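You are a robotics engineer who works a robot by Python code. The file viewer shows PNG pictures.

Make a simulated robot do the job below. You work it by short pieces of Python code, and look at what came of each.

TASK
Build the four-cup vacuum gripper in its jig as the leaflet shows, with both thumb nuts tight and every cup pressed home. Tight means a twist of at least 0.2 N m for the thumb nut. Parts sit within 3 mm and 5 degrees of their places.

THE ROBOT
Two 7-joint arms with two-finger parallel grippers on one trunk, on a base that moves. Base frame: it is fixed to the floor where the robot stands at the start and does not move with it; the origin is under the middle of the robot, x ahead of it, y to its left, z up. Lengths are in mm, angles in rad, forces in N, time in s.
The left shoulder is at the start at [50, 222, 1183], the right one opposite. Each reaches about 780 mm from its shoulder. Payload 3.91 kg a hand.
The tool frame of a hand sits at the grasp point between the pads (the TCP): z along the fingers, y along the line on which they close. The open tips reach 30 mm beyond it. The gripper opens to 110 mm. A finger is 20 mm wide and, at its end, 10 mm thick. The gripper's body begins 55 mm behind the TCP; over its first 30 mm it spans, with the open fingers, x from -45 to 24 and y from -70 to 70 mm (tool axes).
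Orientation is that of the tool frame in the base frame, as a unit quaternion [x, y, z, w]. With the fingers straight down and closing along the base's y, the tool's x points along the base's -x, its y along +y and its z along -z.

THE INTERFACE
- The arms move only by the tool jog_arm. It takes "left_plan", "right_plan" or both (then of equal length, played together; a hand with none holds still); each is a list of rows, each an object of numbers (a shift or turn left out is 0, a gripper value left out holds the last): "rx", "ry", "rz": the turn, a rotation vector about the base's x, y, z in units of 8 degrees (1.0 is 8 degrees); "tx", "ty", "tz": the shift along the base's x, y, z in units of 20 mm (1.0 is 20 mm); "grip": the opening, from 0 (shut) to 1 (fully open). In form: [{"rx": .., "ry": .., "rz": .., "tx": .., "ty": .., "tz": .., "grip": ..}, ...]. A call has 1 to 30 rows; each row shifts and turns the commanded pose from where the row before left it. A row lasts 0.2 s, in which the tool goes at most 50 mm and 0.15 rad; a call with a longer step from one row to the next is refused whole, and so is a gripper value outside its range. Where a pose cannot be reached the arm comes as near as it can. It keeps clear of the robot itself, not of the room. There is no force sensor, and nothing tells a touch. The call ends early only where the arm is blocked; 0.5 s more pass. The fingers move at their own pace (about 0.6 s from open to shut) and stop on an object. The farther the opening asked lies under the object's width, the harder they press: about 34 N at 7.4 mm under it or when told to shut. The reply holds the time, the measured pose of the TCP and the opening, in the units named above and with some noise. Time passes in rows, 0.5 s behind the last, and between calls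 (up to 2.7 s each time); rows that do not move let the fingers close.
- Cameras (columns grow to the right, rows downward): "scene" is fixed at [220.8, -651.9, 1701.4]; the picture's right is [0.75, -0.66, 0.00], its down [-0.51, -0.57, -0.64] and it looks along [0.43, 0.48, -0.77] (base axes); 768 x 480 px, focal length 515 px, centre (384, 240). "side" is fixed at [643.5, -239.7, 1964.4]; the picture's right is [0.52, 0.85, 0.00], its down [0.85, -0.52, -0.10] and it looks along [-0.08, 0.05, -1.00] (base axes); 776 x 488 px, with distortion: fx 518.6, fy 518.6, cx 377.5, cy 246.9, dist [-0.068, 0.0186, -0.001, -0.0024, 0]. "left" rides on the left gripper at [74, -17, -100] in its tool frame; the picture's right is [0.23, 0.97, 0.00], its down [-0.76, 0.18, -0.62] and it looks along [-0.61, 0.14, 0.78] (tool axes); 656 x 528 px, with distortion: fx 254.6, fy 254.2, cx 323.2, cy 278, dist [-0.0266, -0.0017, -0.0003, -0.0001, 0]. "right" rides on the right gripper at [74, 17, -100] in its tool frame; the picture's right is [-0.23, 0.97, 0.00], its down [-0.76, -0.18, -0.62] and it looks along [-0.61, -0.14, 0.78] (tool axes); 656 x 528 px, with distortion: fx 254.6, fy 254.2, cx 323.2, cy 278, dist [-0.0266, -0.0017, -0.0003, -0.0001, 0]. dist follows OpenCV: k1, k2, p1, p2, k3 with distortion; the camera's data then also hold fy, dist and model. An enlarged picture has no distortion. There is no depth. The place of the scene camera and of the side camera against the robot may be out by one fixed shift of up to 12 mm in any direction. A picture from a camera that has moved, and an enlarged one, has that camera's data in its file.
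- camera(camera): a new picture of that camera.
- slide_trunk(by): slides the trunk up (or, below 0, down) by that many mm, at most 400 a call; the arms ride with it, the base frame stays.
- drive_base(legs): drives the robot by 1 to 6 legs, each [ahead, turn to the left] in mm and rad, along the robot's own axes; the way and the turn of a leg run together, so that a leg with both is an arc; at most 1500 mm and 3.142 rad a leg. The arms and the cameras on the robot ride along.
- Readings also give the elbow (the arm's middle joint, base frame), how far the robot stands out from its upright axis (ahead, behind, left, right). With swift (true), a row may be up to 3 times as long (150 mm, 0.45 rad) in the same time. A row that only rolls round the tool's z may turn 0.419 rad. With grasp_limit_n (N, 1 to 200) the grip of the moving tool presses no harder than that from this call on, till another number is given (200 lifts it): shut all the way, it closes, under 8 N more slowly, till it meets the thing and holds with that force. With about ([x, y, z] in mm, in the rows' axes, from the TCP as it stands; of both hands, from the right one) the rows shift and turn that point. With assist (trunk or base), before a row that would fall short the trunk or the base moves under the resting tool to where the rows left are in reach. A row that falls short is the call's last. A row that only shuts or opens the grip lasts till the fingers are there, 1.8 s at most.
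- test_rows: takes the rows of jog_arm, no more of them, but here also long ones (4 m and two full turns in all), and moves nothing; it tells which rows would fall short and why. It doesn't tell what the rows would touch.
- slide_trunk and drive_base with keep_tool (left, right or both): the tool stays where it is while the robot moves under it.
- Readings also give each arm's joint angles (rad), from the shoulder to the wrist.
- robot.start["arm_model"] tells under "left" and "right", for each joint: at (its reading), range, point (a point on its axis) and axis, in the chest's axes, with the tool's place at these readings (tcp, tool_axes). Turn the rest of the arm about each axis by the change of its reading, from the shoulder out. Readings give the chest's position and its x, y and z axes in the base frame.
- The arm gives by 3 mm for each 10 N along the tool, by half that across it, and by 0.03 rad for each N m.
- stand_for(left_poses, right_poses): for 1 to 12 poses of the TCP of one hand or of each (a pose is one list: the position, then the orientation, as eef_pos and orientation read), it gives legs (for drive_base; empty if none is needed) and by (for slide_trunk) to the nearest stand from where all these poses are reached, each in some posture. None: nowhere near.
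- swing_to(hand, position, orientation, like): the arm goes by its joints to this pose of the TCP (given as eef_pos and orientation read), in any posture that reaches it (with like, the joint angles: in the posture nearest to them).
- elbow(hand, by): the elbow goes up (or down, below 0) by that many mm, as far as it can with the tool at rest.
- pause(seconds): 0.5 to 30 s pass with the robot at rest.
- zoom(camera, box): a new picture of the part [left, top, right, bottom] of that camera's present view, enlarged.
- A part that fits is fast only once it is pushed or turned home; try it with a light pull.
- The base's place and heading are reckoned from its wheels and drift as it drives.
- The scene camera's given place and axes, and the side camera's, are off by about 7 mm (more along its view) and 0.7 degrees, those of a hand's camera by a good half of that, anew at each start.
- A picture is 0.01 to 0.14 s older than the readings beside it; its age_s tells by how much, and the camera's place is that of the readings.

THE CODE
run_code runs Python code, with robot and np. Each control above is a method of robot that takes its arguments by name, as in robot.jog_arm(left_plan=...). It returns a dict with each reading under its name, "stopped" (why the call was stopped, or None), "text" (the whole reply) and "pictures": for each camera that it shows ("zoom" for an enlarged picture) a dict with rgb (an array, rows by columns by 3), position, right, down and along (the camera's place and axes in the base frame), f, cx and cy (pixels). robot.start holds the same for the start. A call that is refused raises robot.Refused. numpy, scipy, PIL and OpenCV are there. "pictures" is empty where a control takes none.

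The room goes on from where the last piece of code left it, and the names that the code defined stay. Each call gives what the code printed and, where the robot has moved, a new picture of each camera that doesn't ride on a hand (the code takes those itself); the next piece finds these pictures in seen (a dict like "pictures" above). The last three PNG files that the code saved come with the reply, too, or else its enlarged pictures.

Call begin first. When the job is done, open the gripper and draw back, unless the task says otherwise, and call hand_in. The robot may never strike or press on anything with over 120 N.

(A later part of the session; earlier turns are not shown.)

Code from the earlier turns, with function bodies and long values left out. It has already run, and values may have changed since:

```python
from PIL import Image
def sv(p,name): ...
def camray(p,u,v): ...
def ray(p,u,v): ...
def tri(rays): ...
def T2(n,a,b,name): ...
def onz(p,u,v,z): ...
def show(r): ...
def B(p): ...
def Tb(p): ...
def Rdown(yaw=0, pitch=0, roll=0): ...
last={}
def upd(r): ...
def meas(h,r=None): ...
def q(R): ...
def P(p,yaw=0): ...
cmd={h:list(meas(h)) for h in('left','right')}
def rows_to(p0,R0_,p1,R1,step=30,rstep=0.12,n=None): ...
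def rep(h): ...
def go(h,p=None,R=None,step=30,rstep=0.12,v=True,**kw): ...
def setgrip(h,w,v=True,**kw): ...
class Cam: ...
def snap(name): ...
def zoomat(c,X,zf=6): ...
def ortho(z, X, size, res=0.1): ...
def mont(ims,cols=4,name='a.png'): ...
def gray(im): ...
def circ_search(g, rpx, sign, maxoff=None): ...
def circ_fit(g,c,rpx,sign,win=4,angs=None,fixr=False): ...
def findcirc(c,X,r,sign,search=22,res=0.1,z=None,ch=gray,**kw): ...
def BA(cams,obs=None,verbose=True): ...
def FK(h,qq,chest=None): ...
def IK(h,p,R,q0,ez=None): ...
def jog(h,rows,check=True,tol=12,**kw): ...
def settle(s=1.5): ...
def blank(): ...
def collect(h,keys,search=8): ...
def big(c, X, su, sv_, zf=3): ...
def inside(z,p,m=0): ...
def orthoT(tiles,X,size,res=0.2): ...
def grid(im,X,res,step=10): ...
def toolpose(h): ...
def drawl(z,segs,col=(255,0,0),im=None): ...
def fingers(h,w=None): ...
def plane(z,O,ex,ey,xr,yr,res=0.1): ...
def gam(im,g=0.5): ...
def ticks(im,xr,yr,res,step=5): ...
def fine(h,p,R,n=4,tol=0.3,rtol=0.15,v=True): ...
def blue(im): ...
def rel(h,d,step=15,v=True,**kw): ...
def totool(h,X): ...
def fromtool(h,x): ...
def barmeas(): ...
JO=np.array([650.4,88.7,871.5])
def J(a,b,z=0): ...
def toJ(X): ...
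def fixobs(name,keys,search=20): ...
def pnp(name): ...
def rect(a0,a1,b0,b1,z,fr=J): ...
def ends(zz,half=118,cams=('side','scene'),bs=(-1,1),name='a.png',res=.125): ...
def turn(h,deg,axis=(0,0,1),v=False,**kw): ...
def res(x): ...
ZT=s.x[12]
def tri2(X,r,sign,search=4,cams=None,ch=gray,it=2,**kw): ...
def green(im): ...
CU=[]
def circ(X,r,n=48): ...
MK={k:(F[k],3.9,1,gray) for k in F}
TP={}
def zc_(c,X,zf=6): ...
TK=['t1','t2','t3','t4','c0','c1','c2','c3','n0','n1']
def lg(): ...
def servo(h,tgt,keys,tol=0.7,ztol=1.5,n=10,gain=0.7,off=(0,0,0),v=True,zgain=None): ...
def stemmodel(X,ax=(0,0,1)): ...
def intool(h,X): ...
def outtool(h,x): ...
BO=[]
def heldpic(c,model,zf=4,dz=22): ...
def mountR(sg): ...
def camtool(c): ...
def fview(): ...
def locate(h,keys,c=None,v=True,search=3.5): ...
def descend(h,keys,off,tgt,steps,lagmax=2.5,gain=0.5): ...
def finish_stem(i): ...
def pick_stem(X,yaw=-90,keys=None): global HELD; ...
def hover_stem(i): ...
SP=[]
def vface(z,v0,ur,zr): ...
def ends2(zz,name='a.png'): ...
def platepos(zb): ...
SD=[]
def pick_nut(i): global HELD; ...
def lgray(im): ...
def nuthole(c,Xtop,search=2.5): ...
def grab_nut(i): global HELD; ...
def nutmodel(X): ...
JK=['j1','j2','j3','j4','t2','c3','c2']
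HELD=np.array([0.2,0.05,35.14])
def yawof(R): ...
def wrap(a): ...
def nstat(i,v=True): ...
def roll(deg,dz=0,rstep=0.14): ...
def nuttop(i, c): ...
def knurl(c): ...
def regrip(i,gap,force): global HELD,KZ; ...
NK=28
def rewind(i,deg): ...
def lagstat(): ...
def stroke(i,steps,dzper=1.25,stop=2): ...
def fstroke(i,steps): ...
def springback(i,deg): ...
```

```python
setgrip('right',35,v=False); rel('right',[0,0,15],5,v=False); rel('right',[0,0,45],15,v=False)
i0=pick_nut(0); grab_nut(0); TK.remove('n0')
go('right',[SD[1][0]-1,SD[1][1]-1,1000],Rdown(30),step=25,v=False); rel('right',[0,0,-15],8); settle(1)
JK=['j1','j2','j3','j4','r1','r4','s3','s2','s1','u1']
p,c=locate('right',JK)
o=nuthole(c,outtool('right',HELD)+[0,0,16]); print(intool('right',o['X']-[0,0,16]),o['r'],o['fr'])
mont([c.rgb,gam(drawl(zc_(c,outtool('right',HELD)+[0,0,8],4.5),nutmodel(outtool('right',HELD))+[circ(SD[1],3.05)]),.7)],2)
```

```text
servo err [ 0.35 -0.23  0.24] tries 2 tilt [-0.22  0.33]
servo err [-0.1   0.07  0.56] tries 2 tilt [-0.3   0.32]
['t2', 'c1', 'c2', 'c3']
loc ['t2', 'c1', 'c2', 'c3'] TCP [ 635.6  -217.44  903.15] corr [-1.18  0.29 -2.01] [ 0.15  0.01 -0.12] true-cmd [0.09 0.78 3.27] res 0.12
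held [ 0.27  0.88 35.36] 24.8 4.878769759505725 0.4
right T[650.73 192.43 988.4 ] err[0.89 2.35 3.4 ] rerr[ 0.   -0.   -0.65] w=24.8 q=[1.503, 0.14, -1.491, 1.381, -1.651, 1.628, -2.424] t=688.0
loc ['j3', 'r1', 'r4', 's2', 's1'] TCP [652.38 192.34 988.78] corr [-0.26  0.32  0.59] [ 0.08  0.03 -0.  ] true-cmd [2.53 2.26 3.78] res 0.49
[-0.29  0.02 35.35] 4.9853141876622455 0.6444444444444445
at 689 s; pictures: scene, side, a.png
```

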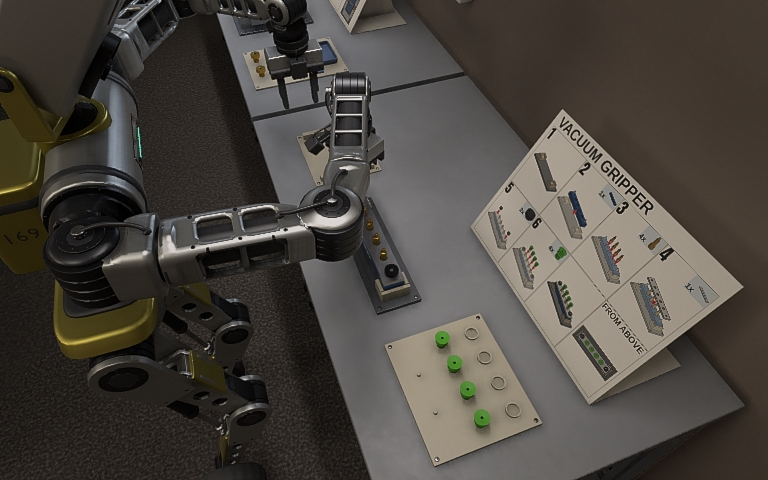

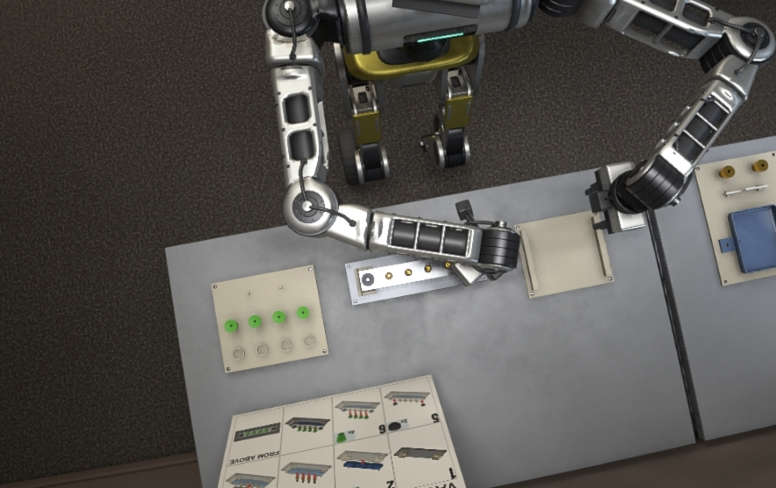

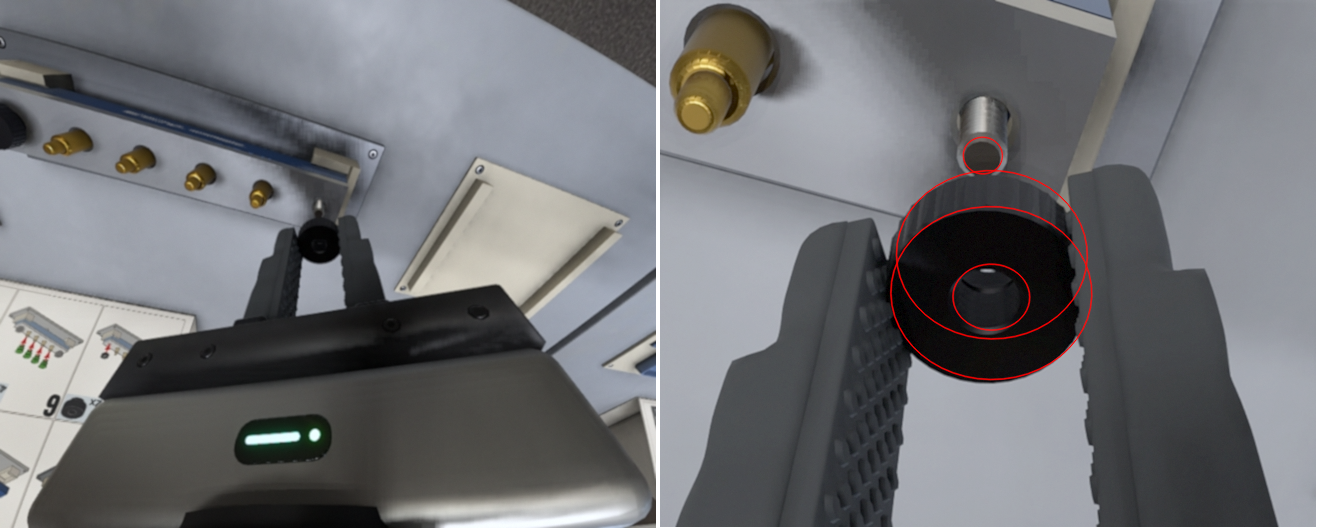

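```python
HELD=np.array([-0.25,0.02,35.35]); JK=['j1','j2','j3','j4','r1','r4','s3','s2','s1']
rel('right',[-1.2,-1,-20],8,v=False); settle(.5)
c=servo('right',SD[1]+[0,0,3],JK,off=HELD,tol=0.35,n=14); print(TP['rightk'])
ok,c=descend('right',JK,HELD,SD[1],[3,2,2,2,2,2,2,1],lagmax=2.2); print(ok)
mont([gam(drawl(zc_(c,outtool('right',HELD)+[0,0,8],4.5),nutmodel(outtool('right',HELD))+[circ(SD[1],3.05)]),.7)],2)
```

```text
servo err [-0.16  0.3   0.1 ] tries 6 tilt [-0.06  0.02]
['j3', 'r1']
  off [ 0.33  0.89 -0.88] lag -0.98 w 24.8 3
  off [ 0.26 -0.33 -3.22] lag -1.32 w 24.8 3
  off [-0.38 -0.68 -3.76] lag 0.14 w 24.8 2
  off [-0.33 -0.6  -5.47] lag 0.43 w 24.8 2
  off [-0.31 -0.43 -7.57] lag 0.33 w 24.8 2
  off [-0.4  -0.59 -7.93] lag 1.97 w 24.8 2
  off [-0.35 -0.53 -8.02] lag 3.88 w 24.8 2
False
at 704 s; pictures: scene, side, a.png
```

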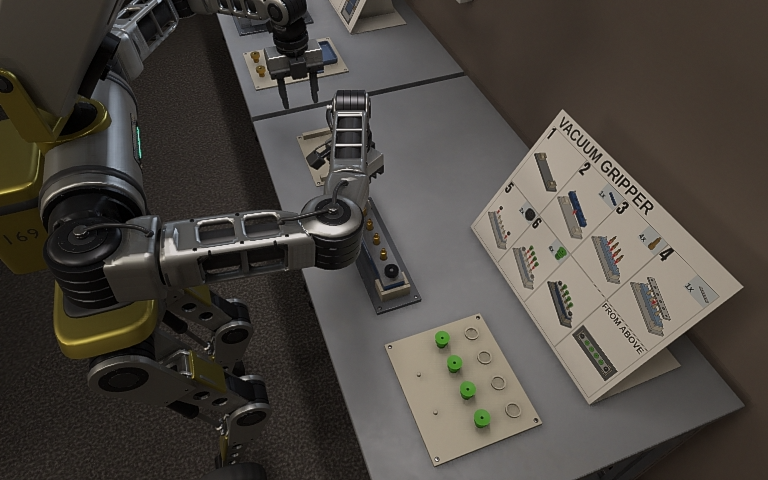

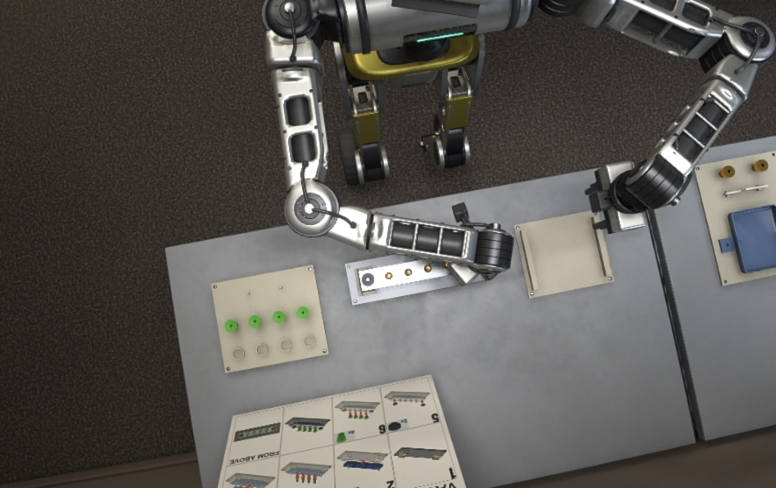

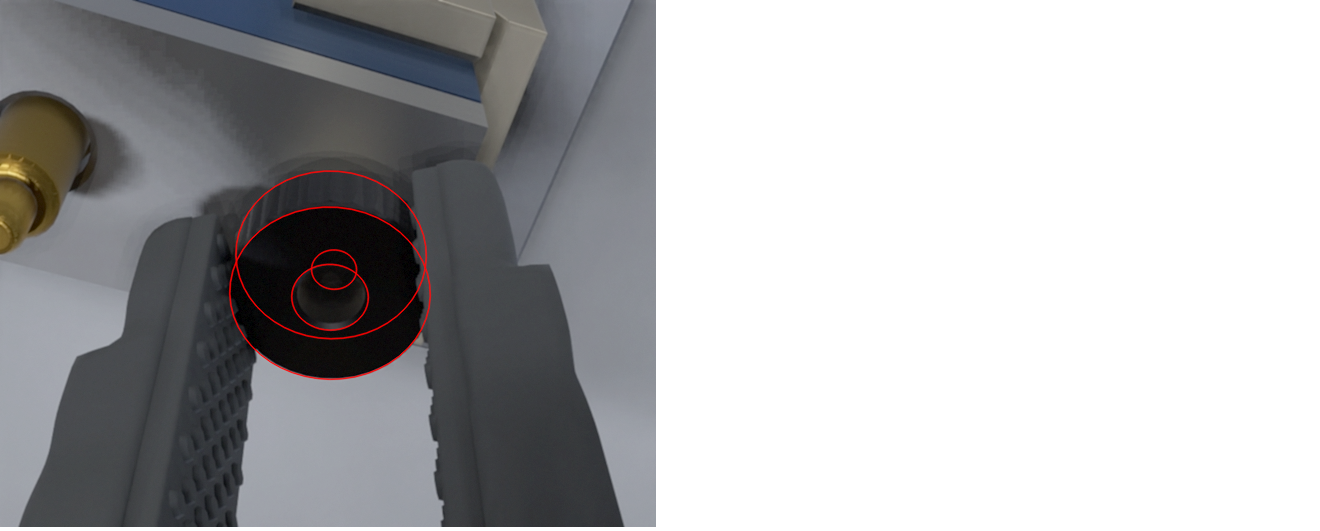

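```python
rel('right',[0,0,1.5],v=False); settle(.5); KZ=HELD[2]-11
tot,ns=stroke(1,[50]*6,stop=9)
gap=rewind(1,300); p,c=locate('right',JK); Image.fromarray(gam(zc_(c,SD[1],6).rgb,.6)).save('b.png')
```

```text
knurl 0.96 yaw cmd 30.0 lag -0.94 q7 -2.424 w 24.8 pos [1.68 1.29 6.72] chest z 1181.6
dk -3.58 amp 5.0 yaw cmd -20.0 lag -0.56 q7 -1.559 w 24.8 pos [2.42 1.48 6.5 ] chest z 1181.6
dk 0.09 amp 5.8 yaw cmd -70.0 lag -0.57 q7 -0.691 w 24.8 pos [2.49 2.24 6.54] chest z 1181.6
dk -0.08 amp 6.0 yaw cmd -120.0 lag -0.81 q7 0.178 w 24.8 pos [2.32 1.62 6.07] chest z 1180.6
dk -0.37 amp 5.1 yaw cmd -170.0 lag -0.80 q7 1.044 w 24.8 pos [2.99 1.44 6.18] chest z 1180.6
dk -0.73 amp 7.8 yaw cmd 140.0 lag -0.95 q7 1.895 w 24.8 pos [1.56 0.18 5.74] chest z 1185.6
dk -0.48 amp 9.1 yaw cmd 90.0 lag -0.93 q7 2.745 w 24.8 pos [0.99 1.71 6.79] chest z 1185.6
gap 3.12 off [0.27 0.5 ] z-cmd 5.31 yaw cmd 30.0 lag -0.84 q7 -2.423 w 33.6 3
nut gap 3.09 side [-0.03  0.1 ] 1.0
loc ['j3', 'j4', 'r1'] TCP [650.87 191.37 953.96] corr [ 0.53  0.05 -1.15] [ 0.13  0.12 -0.08] true-cmd [2.08 1.31 5.31] res 0.14
at 728 s; pictures: scene, side, a.png, b.png
```

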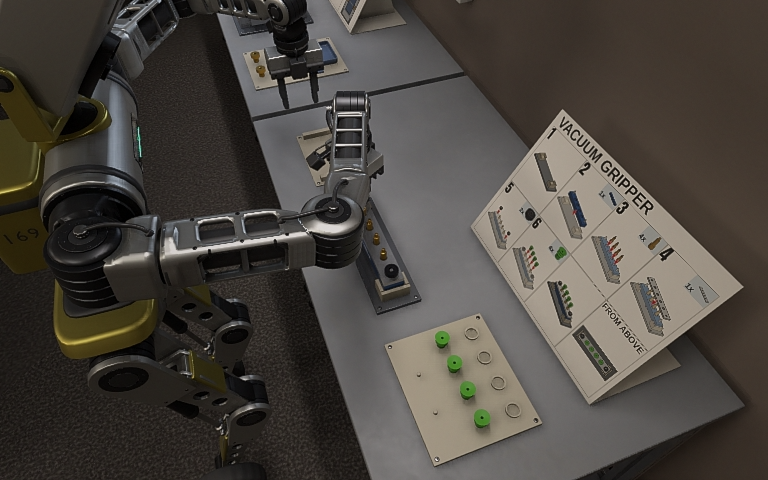

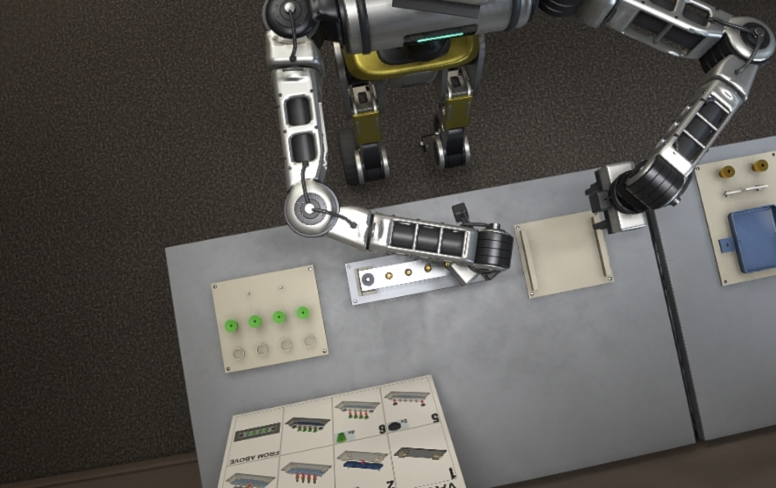

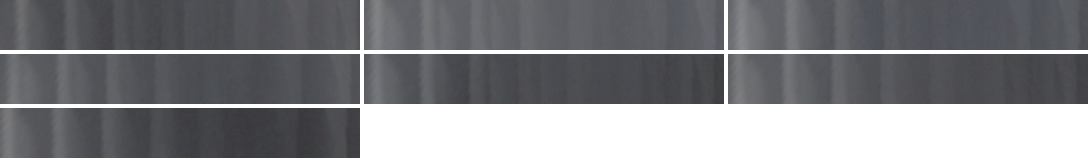

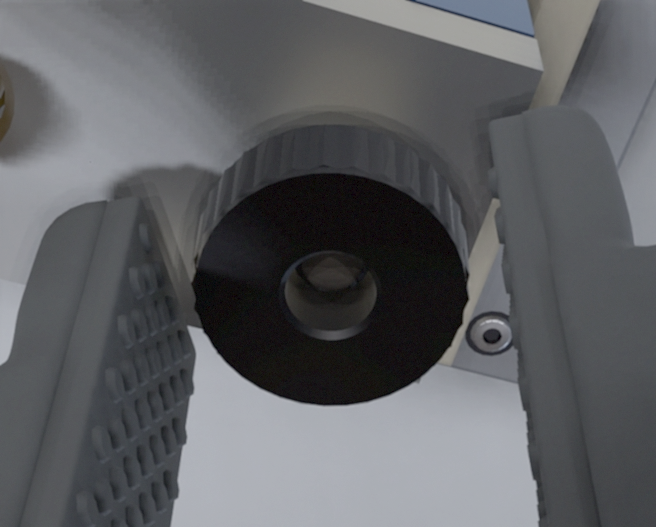

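```python
def qstroke(i,steps):
    im,ph0,am,g,th=knurl(None); ds=[]; ns=0; tot=0
    for s in steps:
        roll(-s,-s/360*1.25*(ns==0)); tot+=s; settle(.5); im,ph,am,g,th=knurl(None)
        d=(ph-ph0+180/NK)%(360/NK)-180/NK; ph0=ph; ds.append(round(d,1))
        ns=ns+1 if abs(d)>2 else 0
        if ns>=3: break
    print('dk',[float(d) for d in ds],'w',last['right_grip_width']); return tot,ns
for k in range(6):
    regrip(1,gap,20); tot,ns=qstroke(1,[30]*10)
    g0=gap; gap=rewind(1,tot)
    if ns>=2 or gap>g0-0.2: break
p,c=locate('right',JK); Image.fromarray(gam(zc_(c,SD[1],6).rgb,.6)).save('b.png')
```

```text
servo err [0.03 0.29 0.27] tries 0 tilt [0.05 0.12]
HELD [ 0.    0.   36.42] 24.9
dk [-1.6, -0.6, 0.3, -0.3, -0.2, -0.1, -0.1, -0.2, 0.0, -0.0] w 24.9
gap 2.35 off [-0.17  0.47] z-cmd 6.65 yaw cmd 30.0 lag -0.88 q7 -2.423 w 33.9 3
nut gap 2.39 side [ 0.   -0.01] 1.0
servo err [ 0.29 -0.27  0.03] tries 2 tilt [-0.48  0.03]
HELD [ 0.    0.   36.47] 24.5
dk [-0.7, -0.2, 0.4, -0.4, -0.2, 0.0, -0.6, -0.3, 0.1, -0.2] w 24.5
gap 1.74 off [-1.22 -0.32] z-cmd 8.04 yaw cmd 30.0 lag -1.22 q7 -2.414 w 32.6 2
nut gap 1.44 side [ 0.08 -0.33] 0.9833333333333333
servo err [ 0.06  0.29 -0.39] tries 2 tilt [-0.05 -0.  ]
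HELD [ 0.    0.   34.71] 24.8
dk [-0.6, 0.1, -0.2, 0.0, 0.3, 0.1, -0.2, -0.0, 0.1, -0.2] w 24.8
gap 0.79 off [0.12 0.52] z-cmd 8.85 yaw cmd 30.0 lag -1.58 q7 -2.412 w 32.9 2
nut gap 1.09 side [ 0.06 -0.23] 0.9833333333333333
servo err [ 0.06  0.39 -0.7 ] tries 0 tilt [0.09 0.22]
HELD [ 0.    0.   34.27] 24.7
dk [-0.6, -0.0, 0.0, -0.1, 0.3, 0.2, -0.0, -0.1, -1.1, -5.6] w 25.3
gap 0.93 off [0.43 0.82] z-cmd 9.60 yaw cmd 30.0 lag -1.62 q7 -2.41 w 33.2 3
nut gap -0.31 side [ 0.   -0.01] 1.0
servo err [-0.28 -0.26  0.18] tries 5 tilt [0.14 0.09]
HELD [ 0.    0.   35.26] 25.1
dk [5.3, -5.4, -4.8] w 25.3
gap 0.15 off [-0.02 -0.44] z-cmd 10.18 yaw cmd 30.0 lag -1.65 q7 -2.41 w 33.1 2
nut gap 0.23 side [ 0.04 -0.17] 0.9833333333333333
loc ['j3', 'r1'] TCP [650.71 190.61 950.9 ] corr [-1.    0.54  1.07] [ 0.1   0.01 -0.07] true-cmd [ 1.39  0.87 10.18] res 0.05
at 863 s; pictures: scene, side, b.png
```

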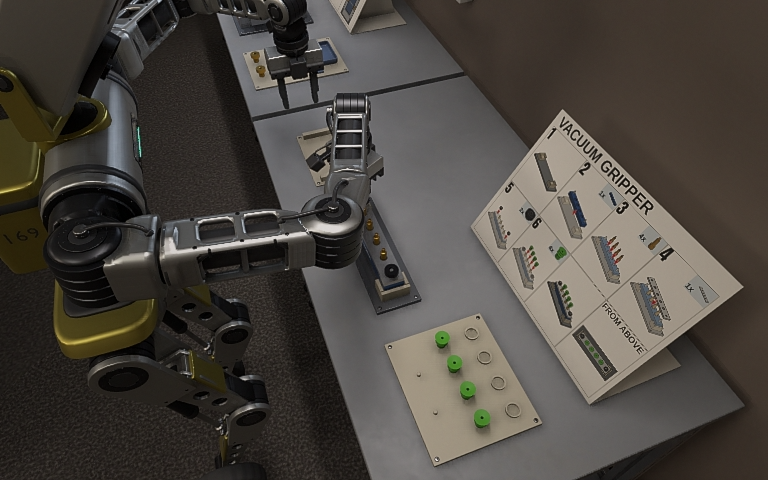

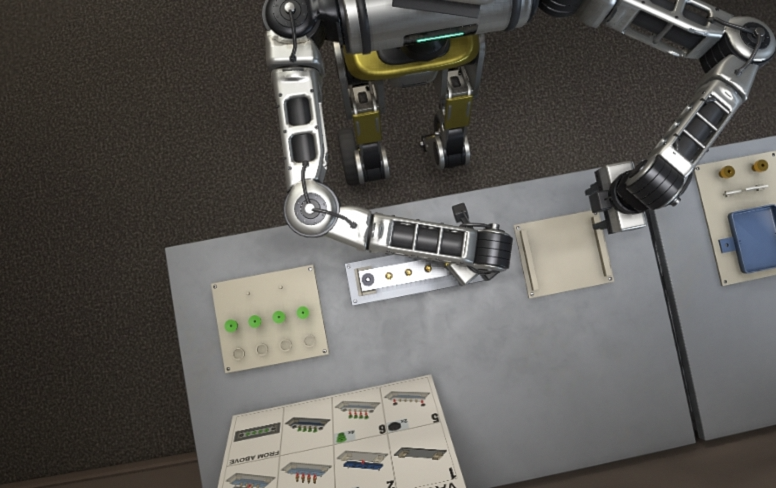

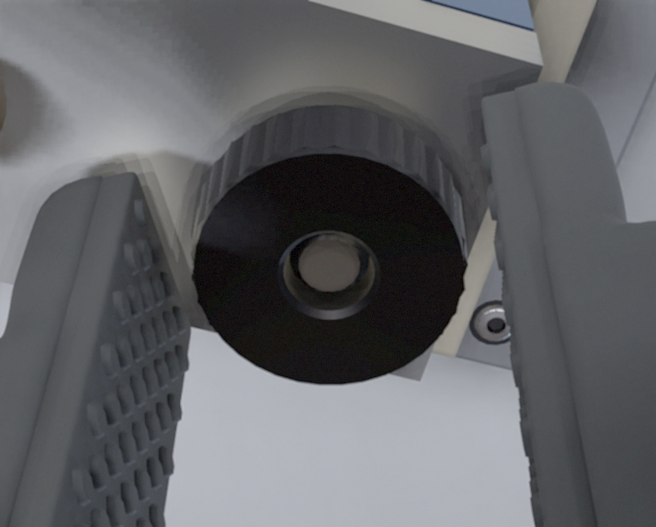

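```python
def resync(h):
    c=snap(h); pt,Rt=camtool(c); y=yawof(Rt); cmd[h]=[B(pt),Rdown(y)]
resync('right')
regrip(1,0,200); fstroke(1,[4]*14)
setgrip('right',33,v=False); roll(58); settle(.5); roll(-2)
servo('right',SD[1]*[1,1,0]+[0,0,JO[2]+44+35.1],JK,tol=0.4,ztol=1,n=14)
for d in(5,5,5,5,5,5,5,5): springback(1,d)
```

```text
servo err [-0.05  0.12  0.12] tries 8 tilt [0.14 0.11]
HELD [ 0.   0.  35.2] 25.1
gap 0.00 off [ 0.28 -0.17] z-cmd 0.88 yaw cmd 28.4 lag -0.08 q7 -2.409 w 25.1 2
cmd 4 hand 3.60 lag 0.40 dk -3.86 slip -3.9 amp 3.4 q7 -2.346 w 24.9 2
cmd 8 hand 7.72 lag 0.28 dk -4.13 slip -8.0 amp 3.2 q7 -2.276 w 25.0 2
cmd 12 hand 11.50 lag 0.50 dk -3.89 slip -11.9 amp 2.8 q7 -2.21 w 24.6 2
cmd 16 hand 15.65 lag 0.35 dk -3.47 slip -15.4 amp 3.3 q7 -2.14 w 24.6 3
cmd 20 hand 19.64 lag 0.36 dk -0.59 slip -15.9 amp 3.5 q7 -2.07 w 24.6 3
cmd 24 hand 23.41 lag 0.59 dk -0.59 slip -16.5 amp 3.7 q7 -2.0 w 24.6 4
cmd 28 hand 27.42 lag 0.58 dk -0.39 slip -16.9 amp 3.7 q7 -1.93 w 24.6 5
cmd 32 hand 31.28 lag 0.72 dk -0.71 slip -17.6 amp 4.7 q7 -1.864 w 24.7 5
cmd 36 hand 35.37 lag 0.63 dk -0.64 slip -18.3 amp 4.7 q7 -1.792 w 24.7 5
cmd 40 hand 39.47 lag 0.53 dk -0.48 slip -18.8 amp 5.3 q7 -1.723 w 24.7 4
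cmd 44 hand 43.53 lag 0.47 dk -3.84 slip -22.6 amp 5.4 q7 -1.651 w 24.8 4
cmd 48 hand 47.64 lag 0.36 dk -3.76 slip -26.4 amp 5.7 q7 -1.583 w 25.2 3
cmd 52 hand 51.82 lag 0.18 dk -4.18 slip -30.5 amp 5.8 q7 -1.51 w 25.2 3
cmd 56 hand 55.69 lag 0.31 dk -4.03 slip -34.6 amp 6.6 q7 -1.442 w 25.1 3
servo err [-0.06 -0.07 -0.43] tries 12 tilt [0.09 0.26]
turn 5 w 24.4 slip -5.0 spring-back 0.62 deg = 0.36 Nm q7 -2.33 -2.321 2 2
turn 5 w 24.5 slip -4.0 spring-back 0.60 deg = 0.35 Nm q7 -2.246 -2.236 2 2
turn 5 w 25.0 slip -4.6 spring-back 0.66 deg = 0.38 Nm q7 -2.157 -2.147 2 2
turn 5 w 25.1 slip -4.4 spring-back 0.75 deg = 0.43 Nm q7 -2.072 -2.061 3 3
turn 5 w 25.1 slip -6.2 spring-back 0.63 deg = 0.36 Nm q7 -1.991 -1.979 4 4
turn 5 w 24.8 slip -4.9 spring-back 0.17 deg = 0.10 Nm q7 -1.901 -1.897 5 4
turn 5 w 24.3 slip -5.2 spring-back 0.31 deg = 0.18 Nm q7 -1.813 -1.81 5 5
turn 5 w 24.0 slip -4.5 spring-back 0.63 deg = 0.37 Nm q7 -1.73 -1.719 4 4
at 925 s; pictures: scene, side, a.png
```

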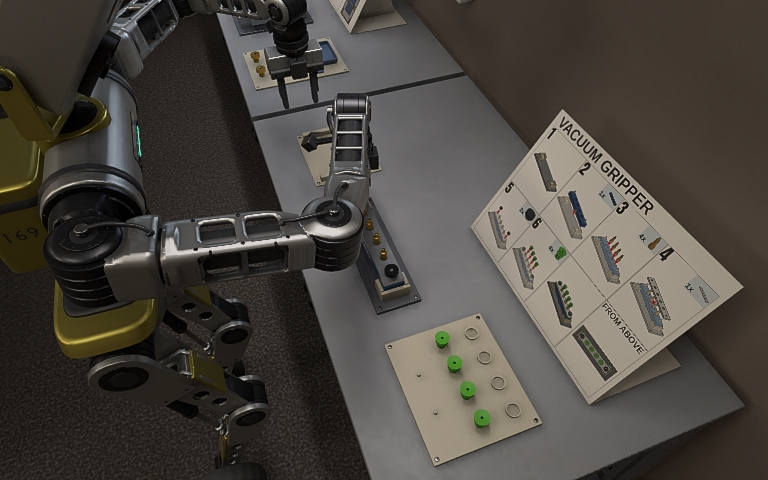

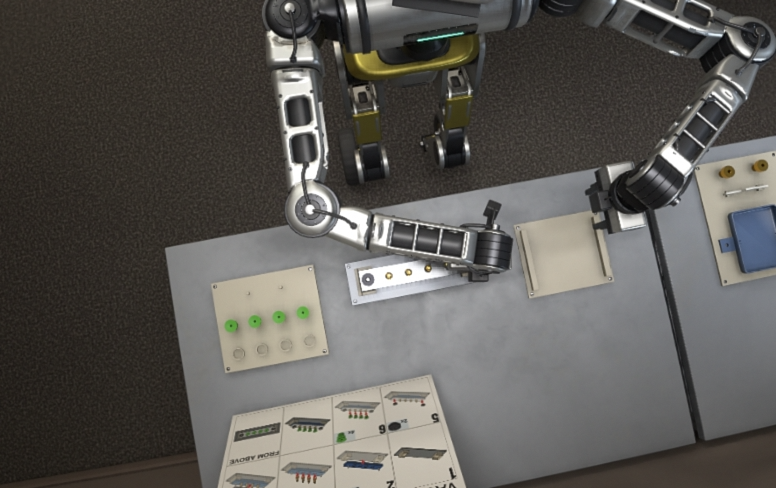

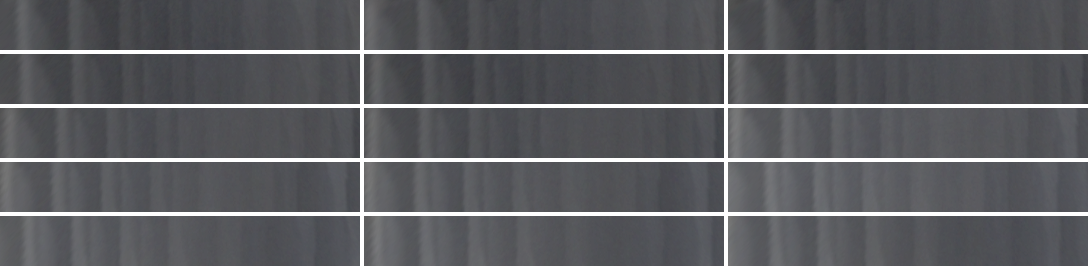

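```python
setgrip('right',35,v=False); rel('right',[0,0,15],5,v=False); rel('right',[0,0,40],15,v=False); resync('right')
JK=['j1','j2','j3','j4','t2','c3','c2']
go('right',[SD[0][0],SD[0][1],1000],Rdown(38),step=25,v=False); rel('right',[0,0,-22],10,v=False); settle(.5)
servo('right',SD[0]*[1,1,0]+[0,0,976],JK,tol=0.8)
rel('right',[0,0,-26],8,v=False); settle(.5)
servo('right',SD[0]*[1,1,0]+[0,0,JO[2]+44+33],JK,tol=0.4,ztol=0.8,n=14); KZ=24.5
for d in(5,5,5,5,5,5): springback(0,d)
setgrip('right',35,v=False); rel('right',[0,0,15],5,v=False); rel('right',[0,0,45],15,v=False); resync('right')
go('right',[560,-240,1030],Rdown(-90),v=False); go('right',[470,-260,1050],Rdown(-90),v=False); settle(1)
cams=[snap('side'),snap('scene')]
NT=[]
for i in range(2):
    X,o,e=tri2(SD[i]*[1,1,0]+[0,0,JO[2]+60],13.1,1,2,cams,ch=lgray); print('nut top',toJ(X),e[0].round(2),[round(a['r'],2) for a in o]); NT.append(X)
for i in range(4):
    X,o,e=tri2(BO[i]+[0,0,34],2.2,-1,2,cams); SP[i]=X; print('stem',toJ(X),e[0].round(2))
mont([gam(zoomat(cams[1],NT[i]-[0,0,10],12).rgb,.7) for i in range(2)],2)
```

```text
servo err [-0.12 -0.11 -0.28] tries 2 tilt [-0.12  0.21]
servo err [ 0.09  0.2  -0.29] tries 2 tilt [-0.12  0.23]
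turn 5 w 24.3 slip -5.1 spring-back 0.63 deg = 0.37 Nm q7 -2.775 -2.765 6 6
turn 5 w 24.8 slip -4.6 spring-back 0.69 deg = 0.40 Nm q7 -2.686 -2.676 6 6
turn 5 w 24.7 slip -4.5 spring-back 0.72 deg = 0.42 Nm q7 -2.602 -2.592 6 5
turn 5 w 25.2 slip -5.0 spring-back 0.61 deg = 0.36 Nm q7 -2.512 -2.501 5 5
turn 5 w 24.7 slip -5.1 spring-back 0.05 deg = 0.03 Nm q7 -2.419 -2.419 4 4
turn 5 w 24.6 slip -5.1 spring-back 0.58 deg = 0.34 Nm q7 -2.337 -2.327 4 4
nut top [  -0.28 -101.2    58.58] 0.05 [np.float64(13.19), np.float64(13.03)]
nut top [  0.25 100.72  61.52] 0.41 [np.float64(13.28), np.float64(12.99)]
stem [ -0.46 -58.82  68.71] 0.2
stem [ -0.18 -19.04  69.05] 0.23
stem [-0.25 20.52 69.27] 0.2
stem [-0.01 60.66 69.5 ] 0.26
at 962 s; pictures: scene, side, a.png
```

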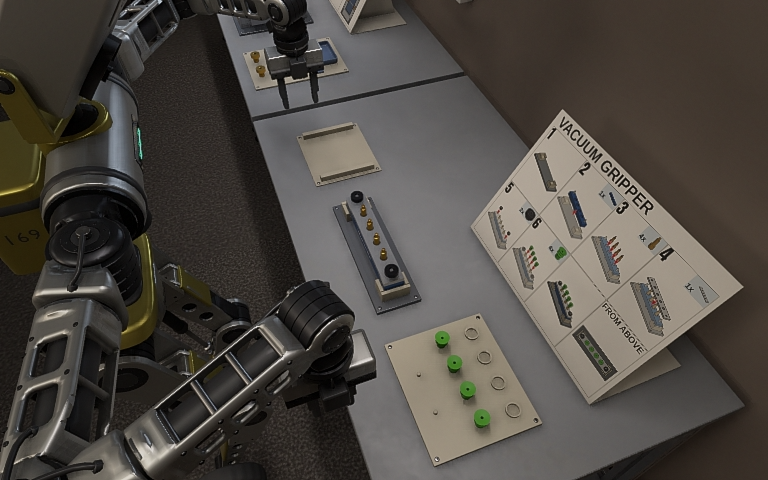

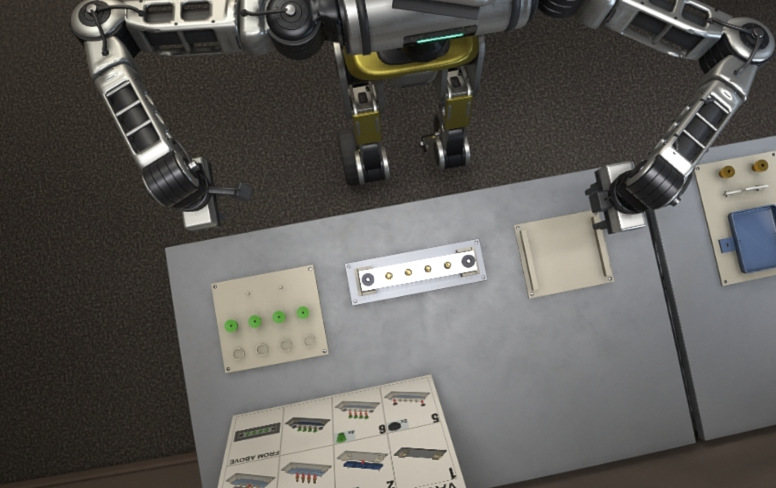

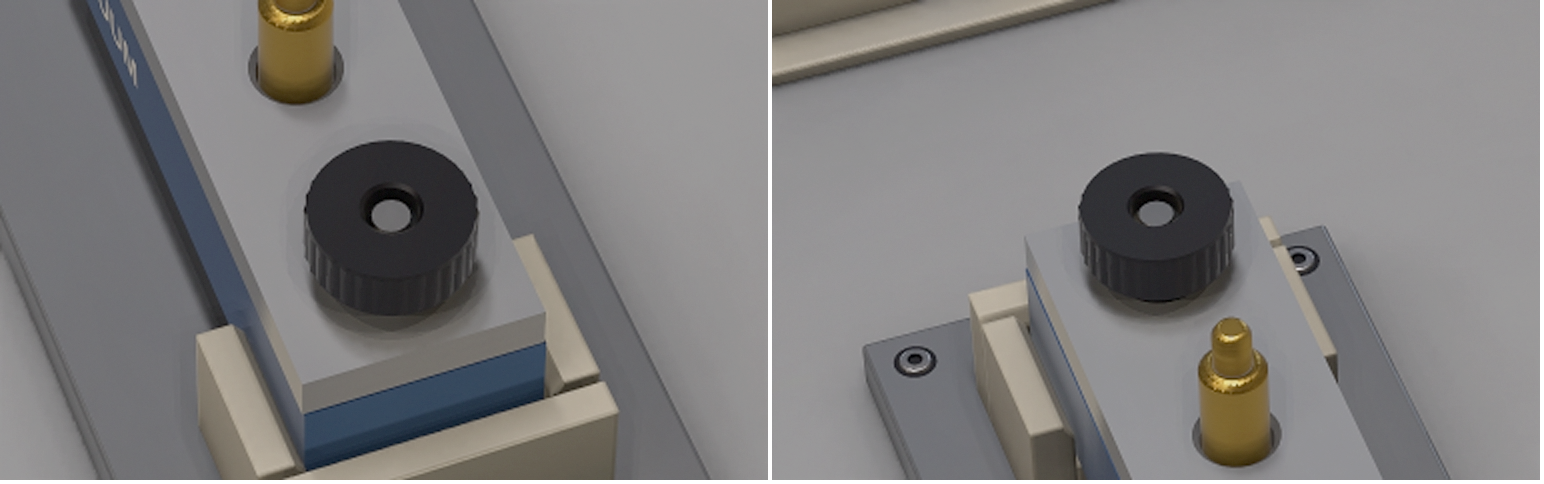

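```python
for i in range(4): MK['s%d'%i]=(SP[i]*[1,1,0]+[0,0,JO[2]+69.6],2.2,-1,gray)
setgrip('right',37,v=False)
X=CU[3]
go('right',[X[0],X[1],1000],Rdown(-90),v=False); go('right',[X[0],X[1],950],step=15,v=False); settle(.5)
c=servo('right',[X[0],X[1],945],TK,tol=0.8); print(TP['rightk'])
def cupmodel(X): return [circ([X[0],X[1],X[2]+h_],r_) for h_,r_ in((0,8),(26,13),(23.7,2.44))]
ims=[]
for k in(3,1,0):
    Y=CU[k]; z=zc_(c,[Y[0],Y[1],ZT+13],7); p0=z.pose()[0]; d=(Y-p0)*[1,1,0]; d/=np.linalg.norm(d); ex=np.cross(d,[0,0,1])
    ims.append(ticks(gam(plane(z,[Y[0],Y[1],ZT],ex,[0,0,-1],(-20,20),(-40,12)),.6),(-20,20),(-40,12),.1))
mont(ims,3); sv({'rgb':c.rgb},'b.png')
```

```text
servo err [ 0.09 -0.11  0.11] tries 2 tilt [-0.01  0.27]
['t2', 't3', 'c2', 'c3']
at 969 s; pictures: scene, side, a.png, b.png
```

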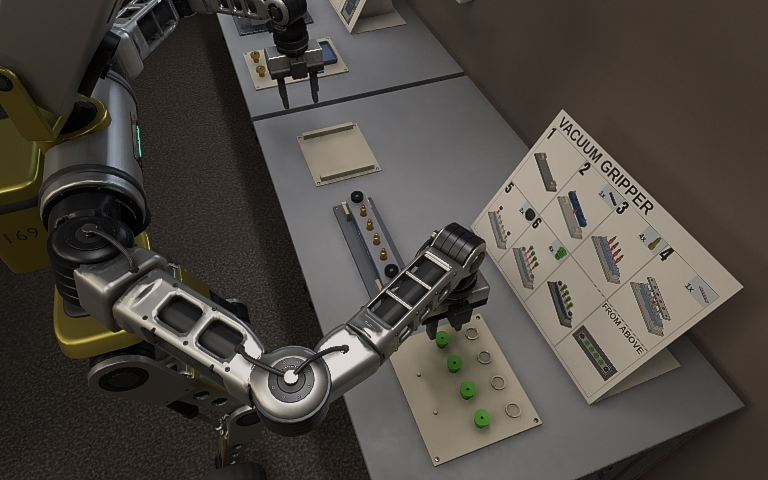

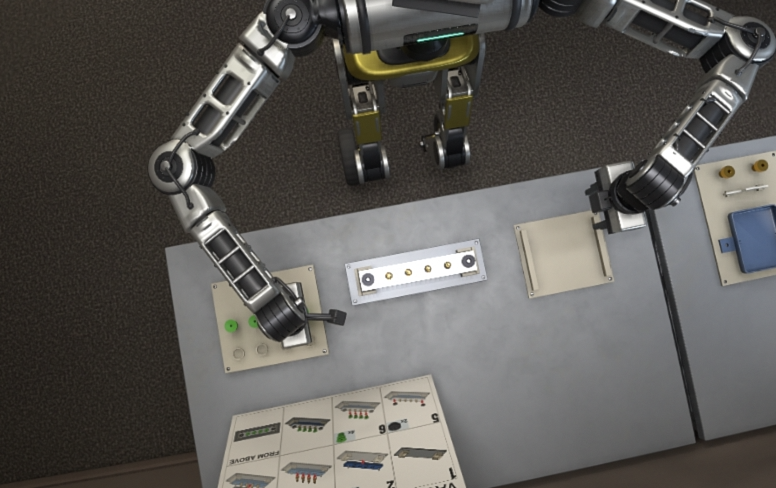

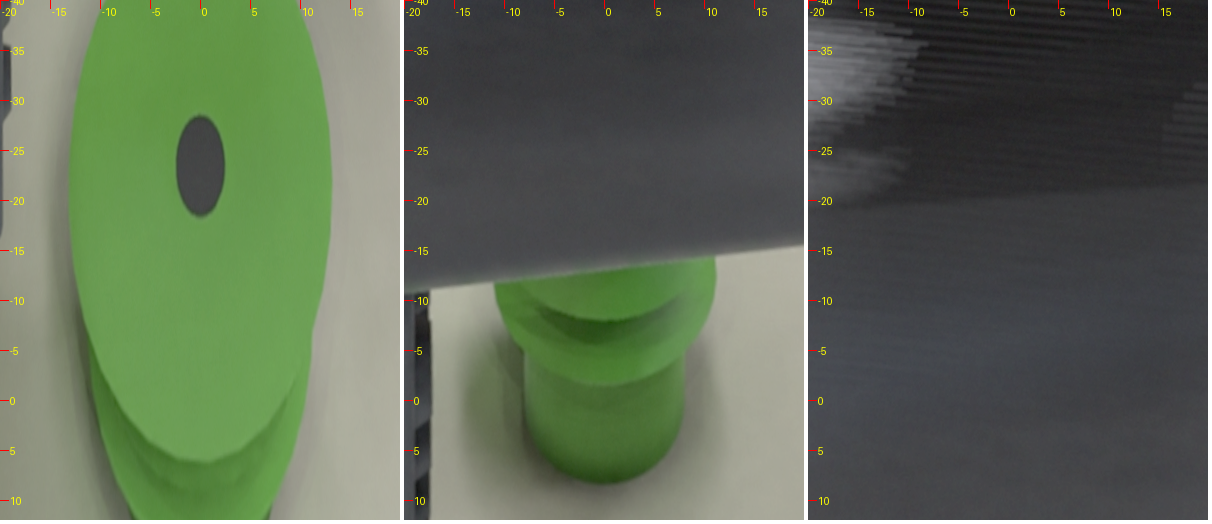

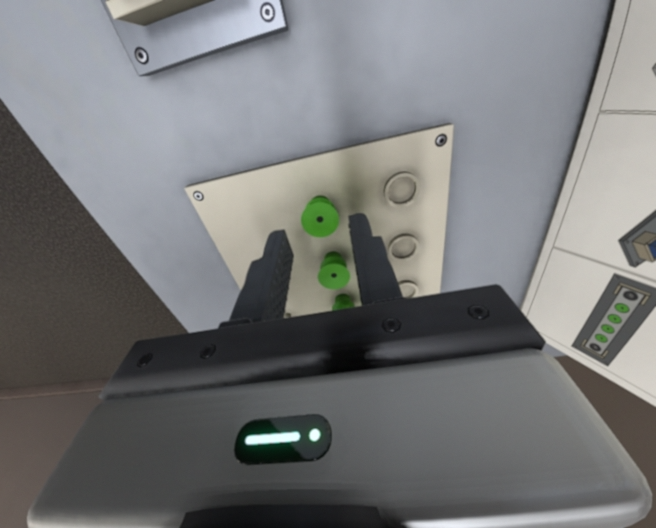

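```python
TK=['t1','t2','t3','t4','c0','c1','c2','c3','j1','j2']
def cuphole(c,Xb):
    Xt=np.array(Xb)+[0,0,23.7]; return findcirc(c,Xt,2.44,1,3,z=zc_(c,Xt,6),ch=green)
def pick_cup(k):
    global HELD
    X=CU[k]; setgrip('right',37,v=False)
    if Tb(cmd['right'][0])[2]<990 and Tb(cmd['right'][0])[1]>-100: raise RuntimeError('low')
    go('right',[X[0],X[1],max(960,Tb(cmd['right'][0])[2])],Rdown(-90),v=False); go('right',[X[0],X[1],946],step=15,v=False); settle(.5)
    servo('right',[X[0],X[1],945],TK,tol=1.0)
    rel('right',[0,0,-39],10,v=False); settle(.5)
    c=servo('right',[X[0],X[1],ZT+38],TK,tol=0.4,ztol=0.8,n=14); print(TP['rightk'])
    i0=drawl(zc_(c,[X[0],X[1],ZT+16],5),cupmodel([X[0],X[1],ZT]))
    TK.remove('c%d'%k)
    setgrip('right',0,v=False,grasp_limit_n=200); settle(.5); p,c=locate('right',TK,v=False)
    o=cuphole(c,[X[0],X[1],ZT]); HELD=intool('right',o['X']-[0,0,23.7]); print('held',HELD,last['right_grip_width'],o['r'],o['fr'])
    i1=drawl(zc_(c,[X[0],X[1],ZT+16],5),cupmodel(outtool('right',HELD)))
    rel('right',[0,0,12],3,v=False); settle(.5); p,c=locate('right',TK,v=False)
    o=cuphole(c,outtool('right',HELD)); print('lifted',intool('right',o['X']-[0,0,23.7]),last['right_grip_width'],o['r'],'z',p[2])
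    i2=drawl(zc_(c,outtool('right',HELD)+[0,0,16],5),cupmodel(outtool('right',HELD)))
    return [i0,i1,i2]
mont(pick_cup(0),3)
```

```text
servo err [-0.72  0.36 -1.3 ] tries 0 tilt [-0.11  0.24]
servo err [-0.3   0.15  0.44] tries 1 tilt [-0.07  0.23]
['t1', 't4', 'c0', 'c1', 'c2']
held [-0.32  0.15 38.36] 23.8 2.4720329597899116 1.0
lifted [-0.33  0.13 38.36] 23.8 2.470575162550174 z 917.4149883935922
at 977 s; pictures: scene, side, a.png
```

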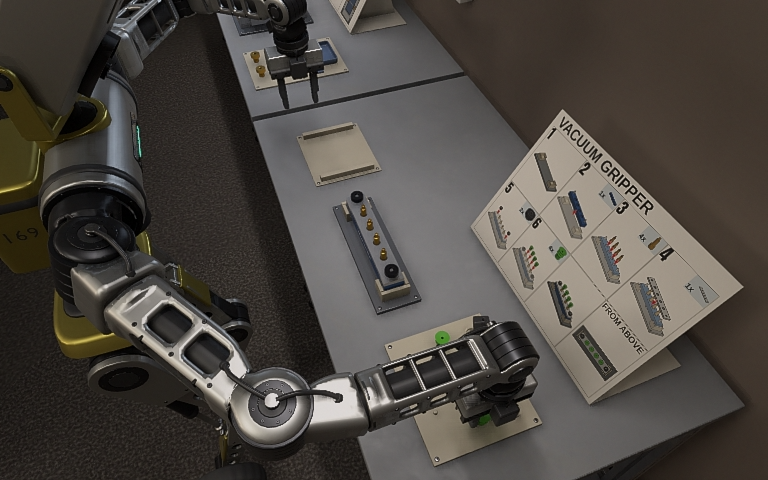

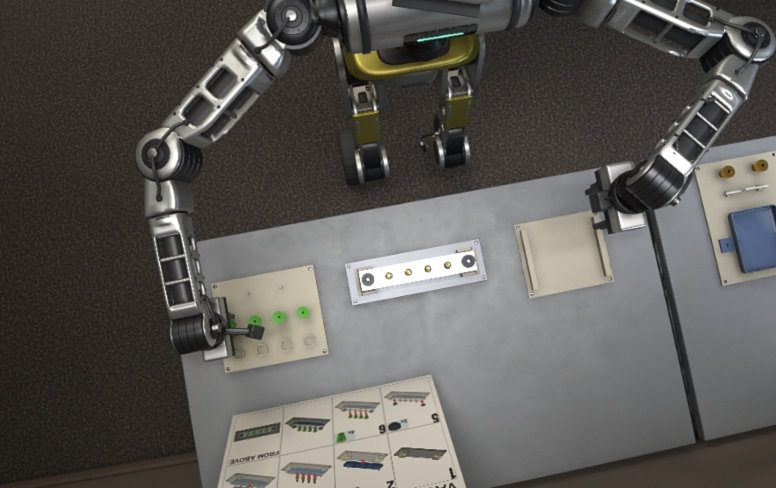

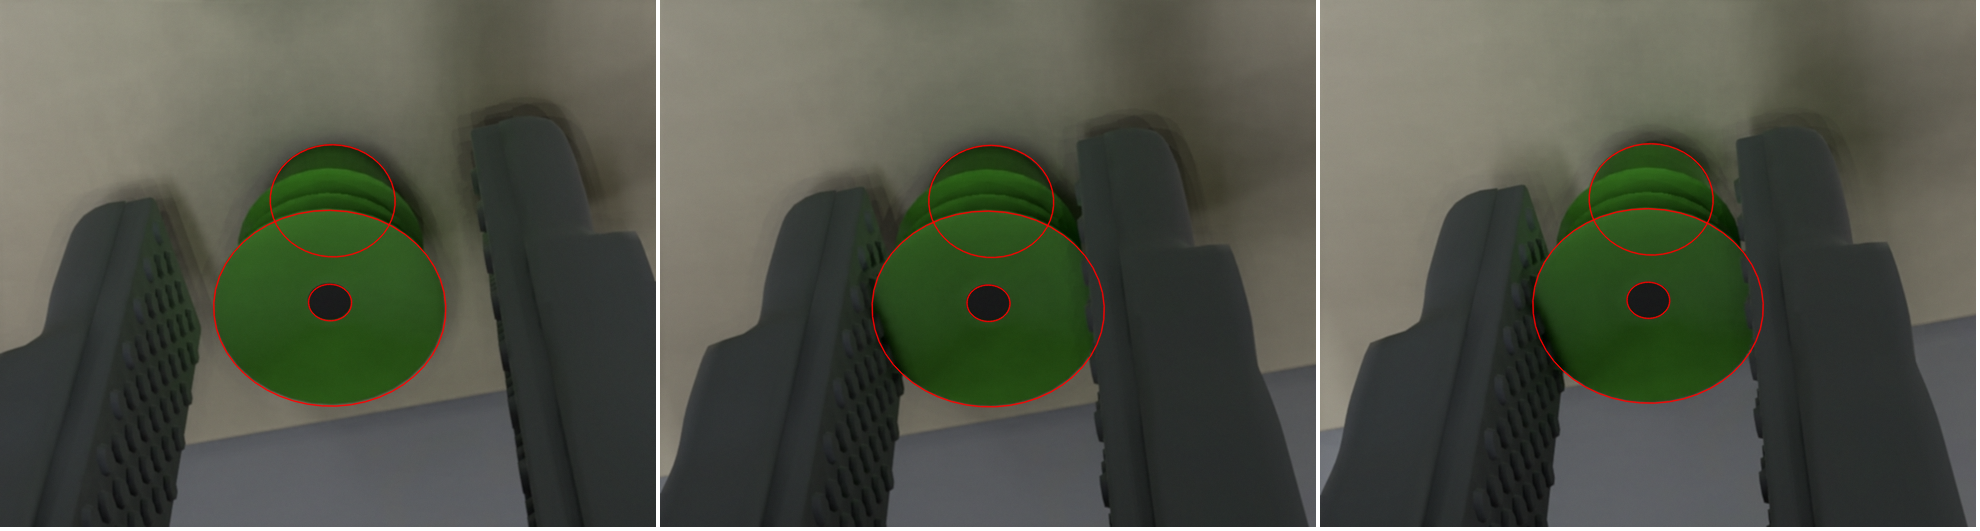

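```python
for i in range(4): MK['s%d'%i]=(SP[i]*[1,1,0]+[0,0,JO[2]+69.8],2.15,-1,gray)
SS=[MK['s%d'%i][0] for i in range(4)]
JK=['j1','j2','j3','j4','s0','s1','s2','s3']
def hover_cup(i):
    global HELD
    rel('right',[0,0,1010-Tb(cmd['right'][0])[2]],20,v=False)
    go('right',[SS[i][0],SS[i][1],1010],step=25,v=False); settle(.5)
    p,c=locate('right',JK); JK.remove('s%d'%i)
    ia=drawl(zc_(c,SS[i]+[0,0,15],4.5),cupmodel(outtool('right',HELD))+[circ(SS[i],2.15)])
    o=cuphole(c,outtool('right',HELD)); print('in hand',intool('right',o['X']-[0,0,23.7]),o['r'])
    rel('right',(SS[i]+[0,0,6]-outtool('right',HELD)),8,v=False); settle(.5)
    c=servo('right',SS[i]+[0,0,3],JK,off=HELD,tol=0.35,n=14); print(TP['rightk'])
    return [ia,drawl(zc_(c,SS[i]+[0,0,15],4.5),cupmodel(outtool('right',HELD))+[circ(SS[i],2.15),circ(SS[i]-[0,0,9],6),circ(SS[i]-[0,0,26],7.6)])]
mont(hover_cup(0),2)
```

```text
loc ['s0', 's2'] TCP [ 649.47   31.84 1009.71] corr [-1.26 -0.4  -0.8 ] [0.02 0.02 0.09] true-cmd [-0.17  1.96 -0.29] res 0.05
in hand [-0.31  0.12 38.36] 2.4514170449964365
servo err [ 0.19  0.56 -1.9 ] tries 13 tilt [-0.09  0.15]
['s2']
at 996 s; pictures: scene, side, a.png
```

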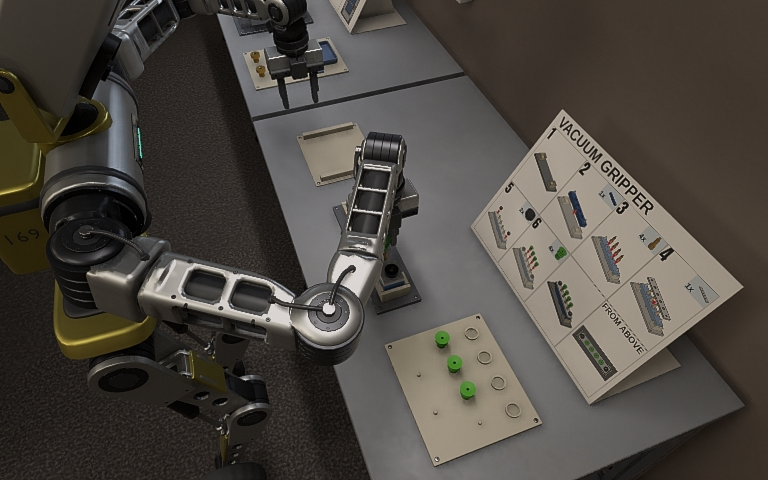

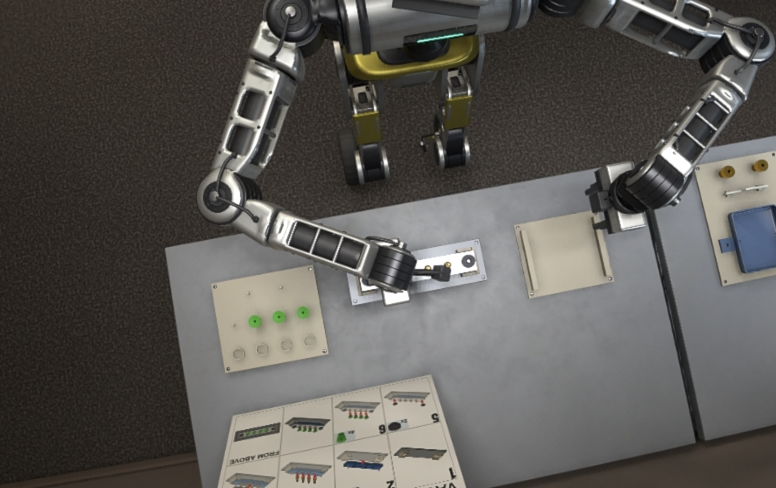

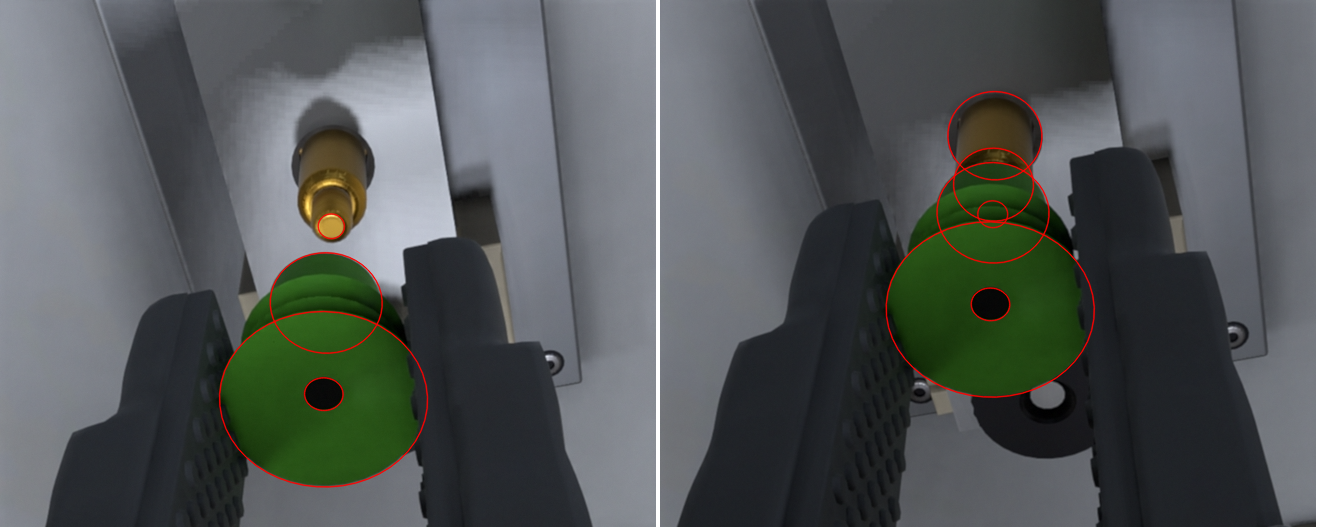

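```python
cs=snap('side'); o=findcirc(cs,SD[1],3.05,-1,1.5); print(toJ(o['X']),o['r'],o['fr']); SD[1]=o['X']
SD[0]=J(-0.3,-101.2,58)
for i in range(2): MK['u%d'%i]=(SD[i],3.05,-1,gray)
c=snap('right'); ims=[]
for k in['j1','j2','s1','s2','s3','u0','u1']:
    X,r,sg,ch=MK[k]; o=findcirc(c,X,r,sg,2.5,ch=ch)
    if o: print(k,o['X']-X,round(o['r'],2),round(o['fr'],2),round(o['s'],2)); ims.append(o['im'])
for i in range(3):
    X=J(0.0,-59.2+40*i,44); o=findcirc(c,X,7.6,0,2,ch=gray) if False else findcirc(c,X,7.6,1,2,ch=gray)
    if o: print('h',i,toJ(o['X']),round(o['r'],2),round(o['fr'],2),round(o['s'],2)); ims.append(o['im'])
mont(ims,5); sv({'rgb':c.rgb},'b.png')
```

```text
[  0.29 102.36  58.  ] 3.080299657388666 0.9333333333333333
j1 [-0.05 -0.26  0.  ] 4.0 0.26 0.25
j2 [ 0.53 -0.22  0.  ] 3.88 0.54 0.36
s1 [-0.82  2.28  0.  ] 2.19 0.32 0.22
s2 [ 0.54 -0.07  0.  ] 2.02 1.0 0.48
u0 [ 0.4  -0.35  0.  ] 3.03 0.82 0.69
h 0 [  0.05 -59.15  44.  ] 7.63 0.7 0.48
h 1 [  0.28 -19.18  44.  ] 7.63 0.58 0.32
h 2 [ 0.5  20.72 44.  ] 7.61 0.71 0.47
at 996 s; pictures: a.png, b.png
```

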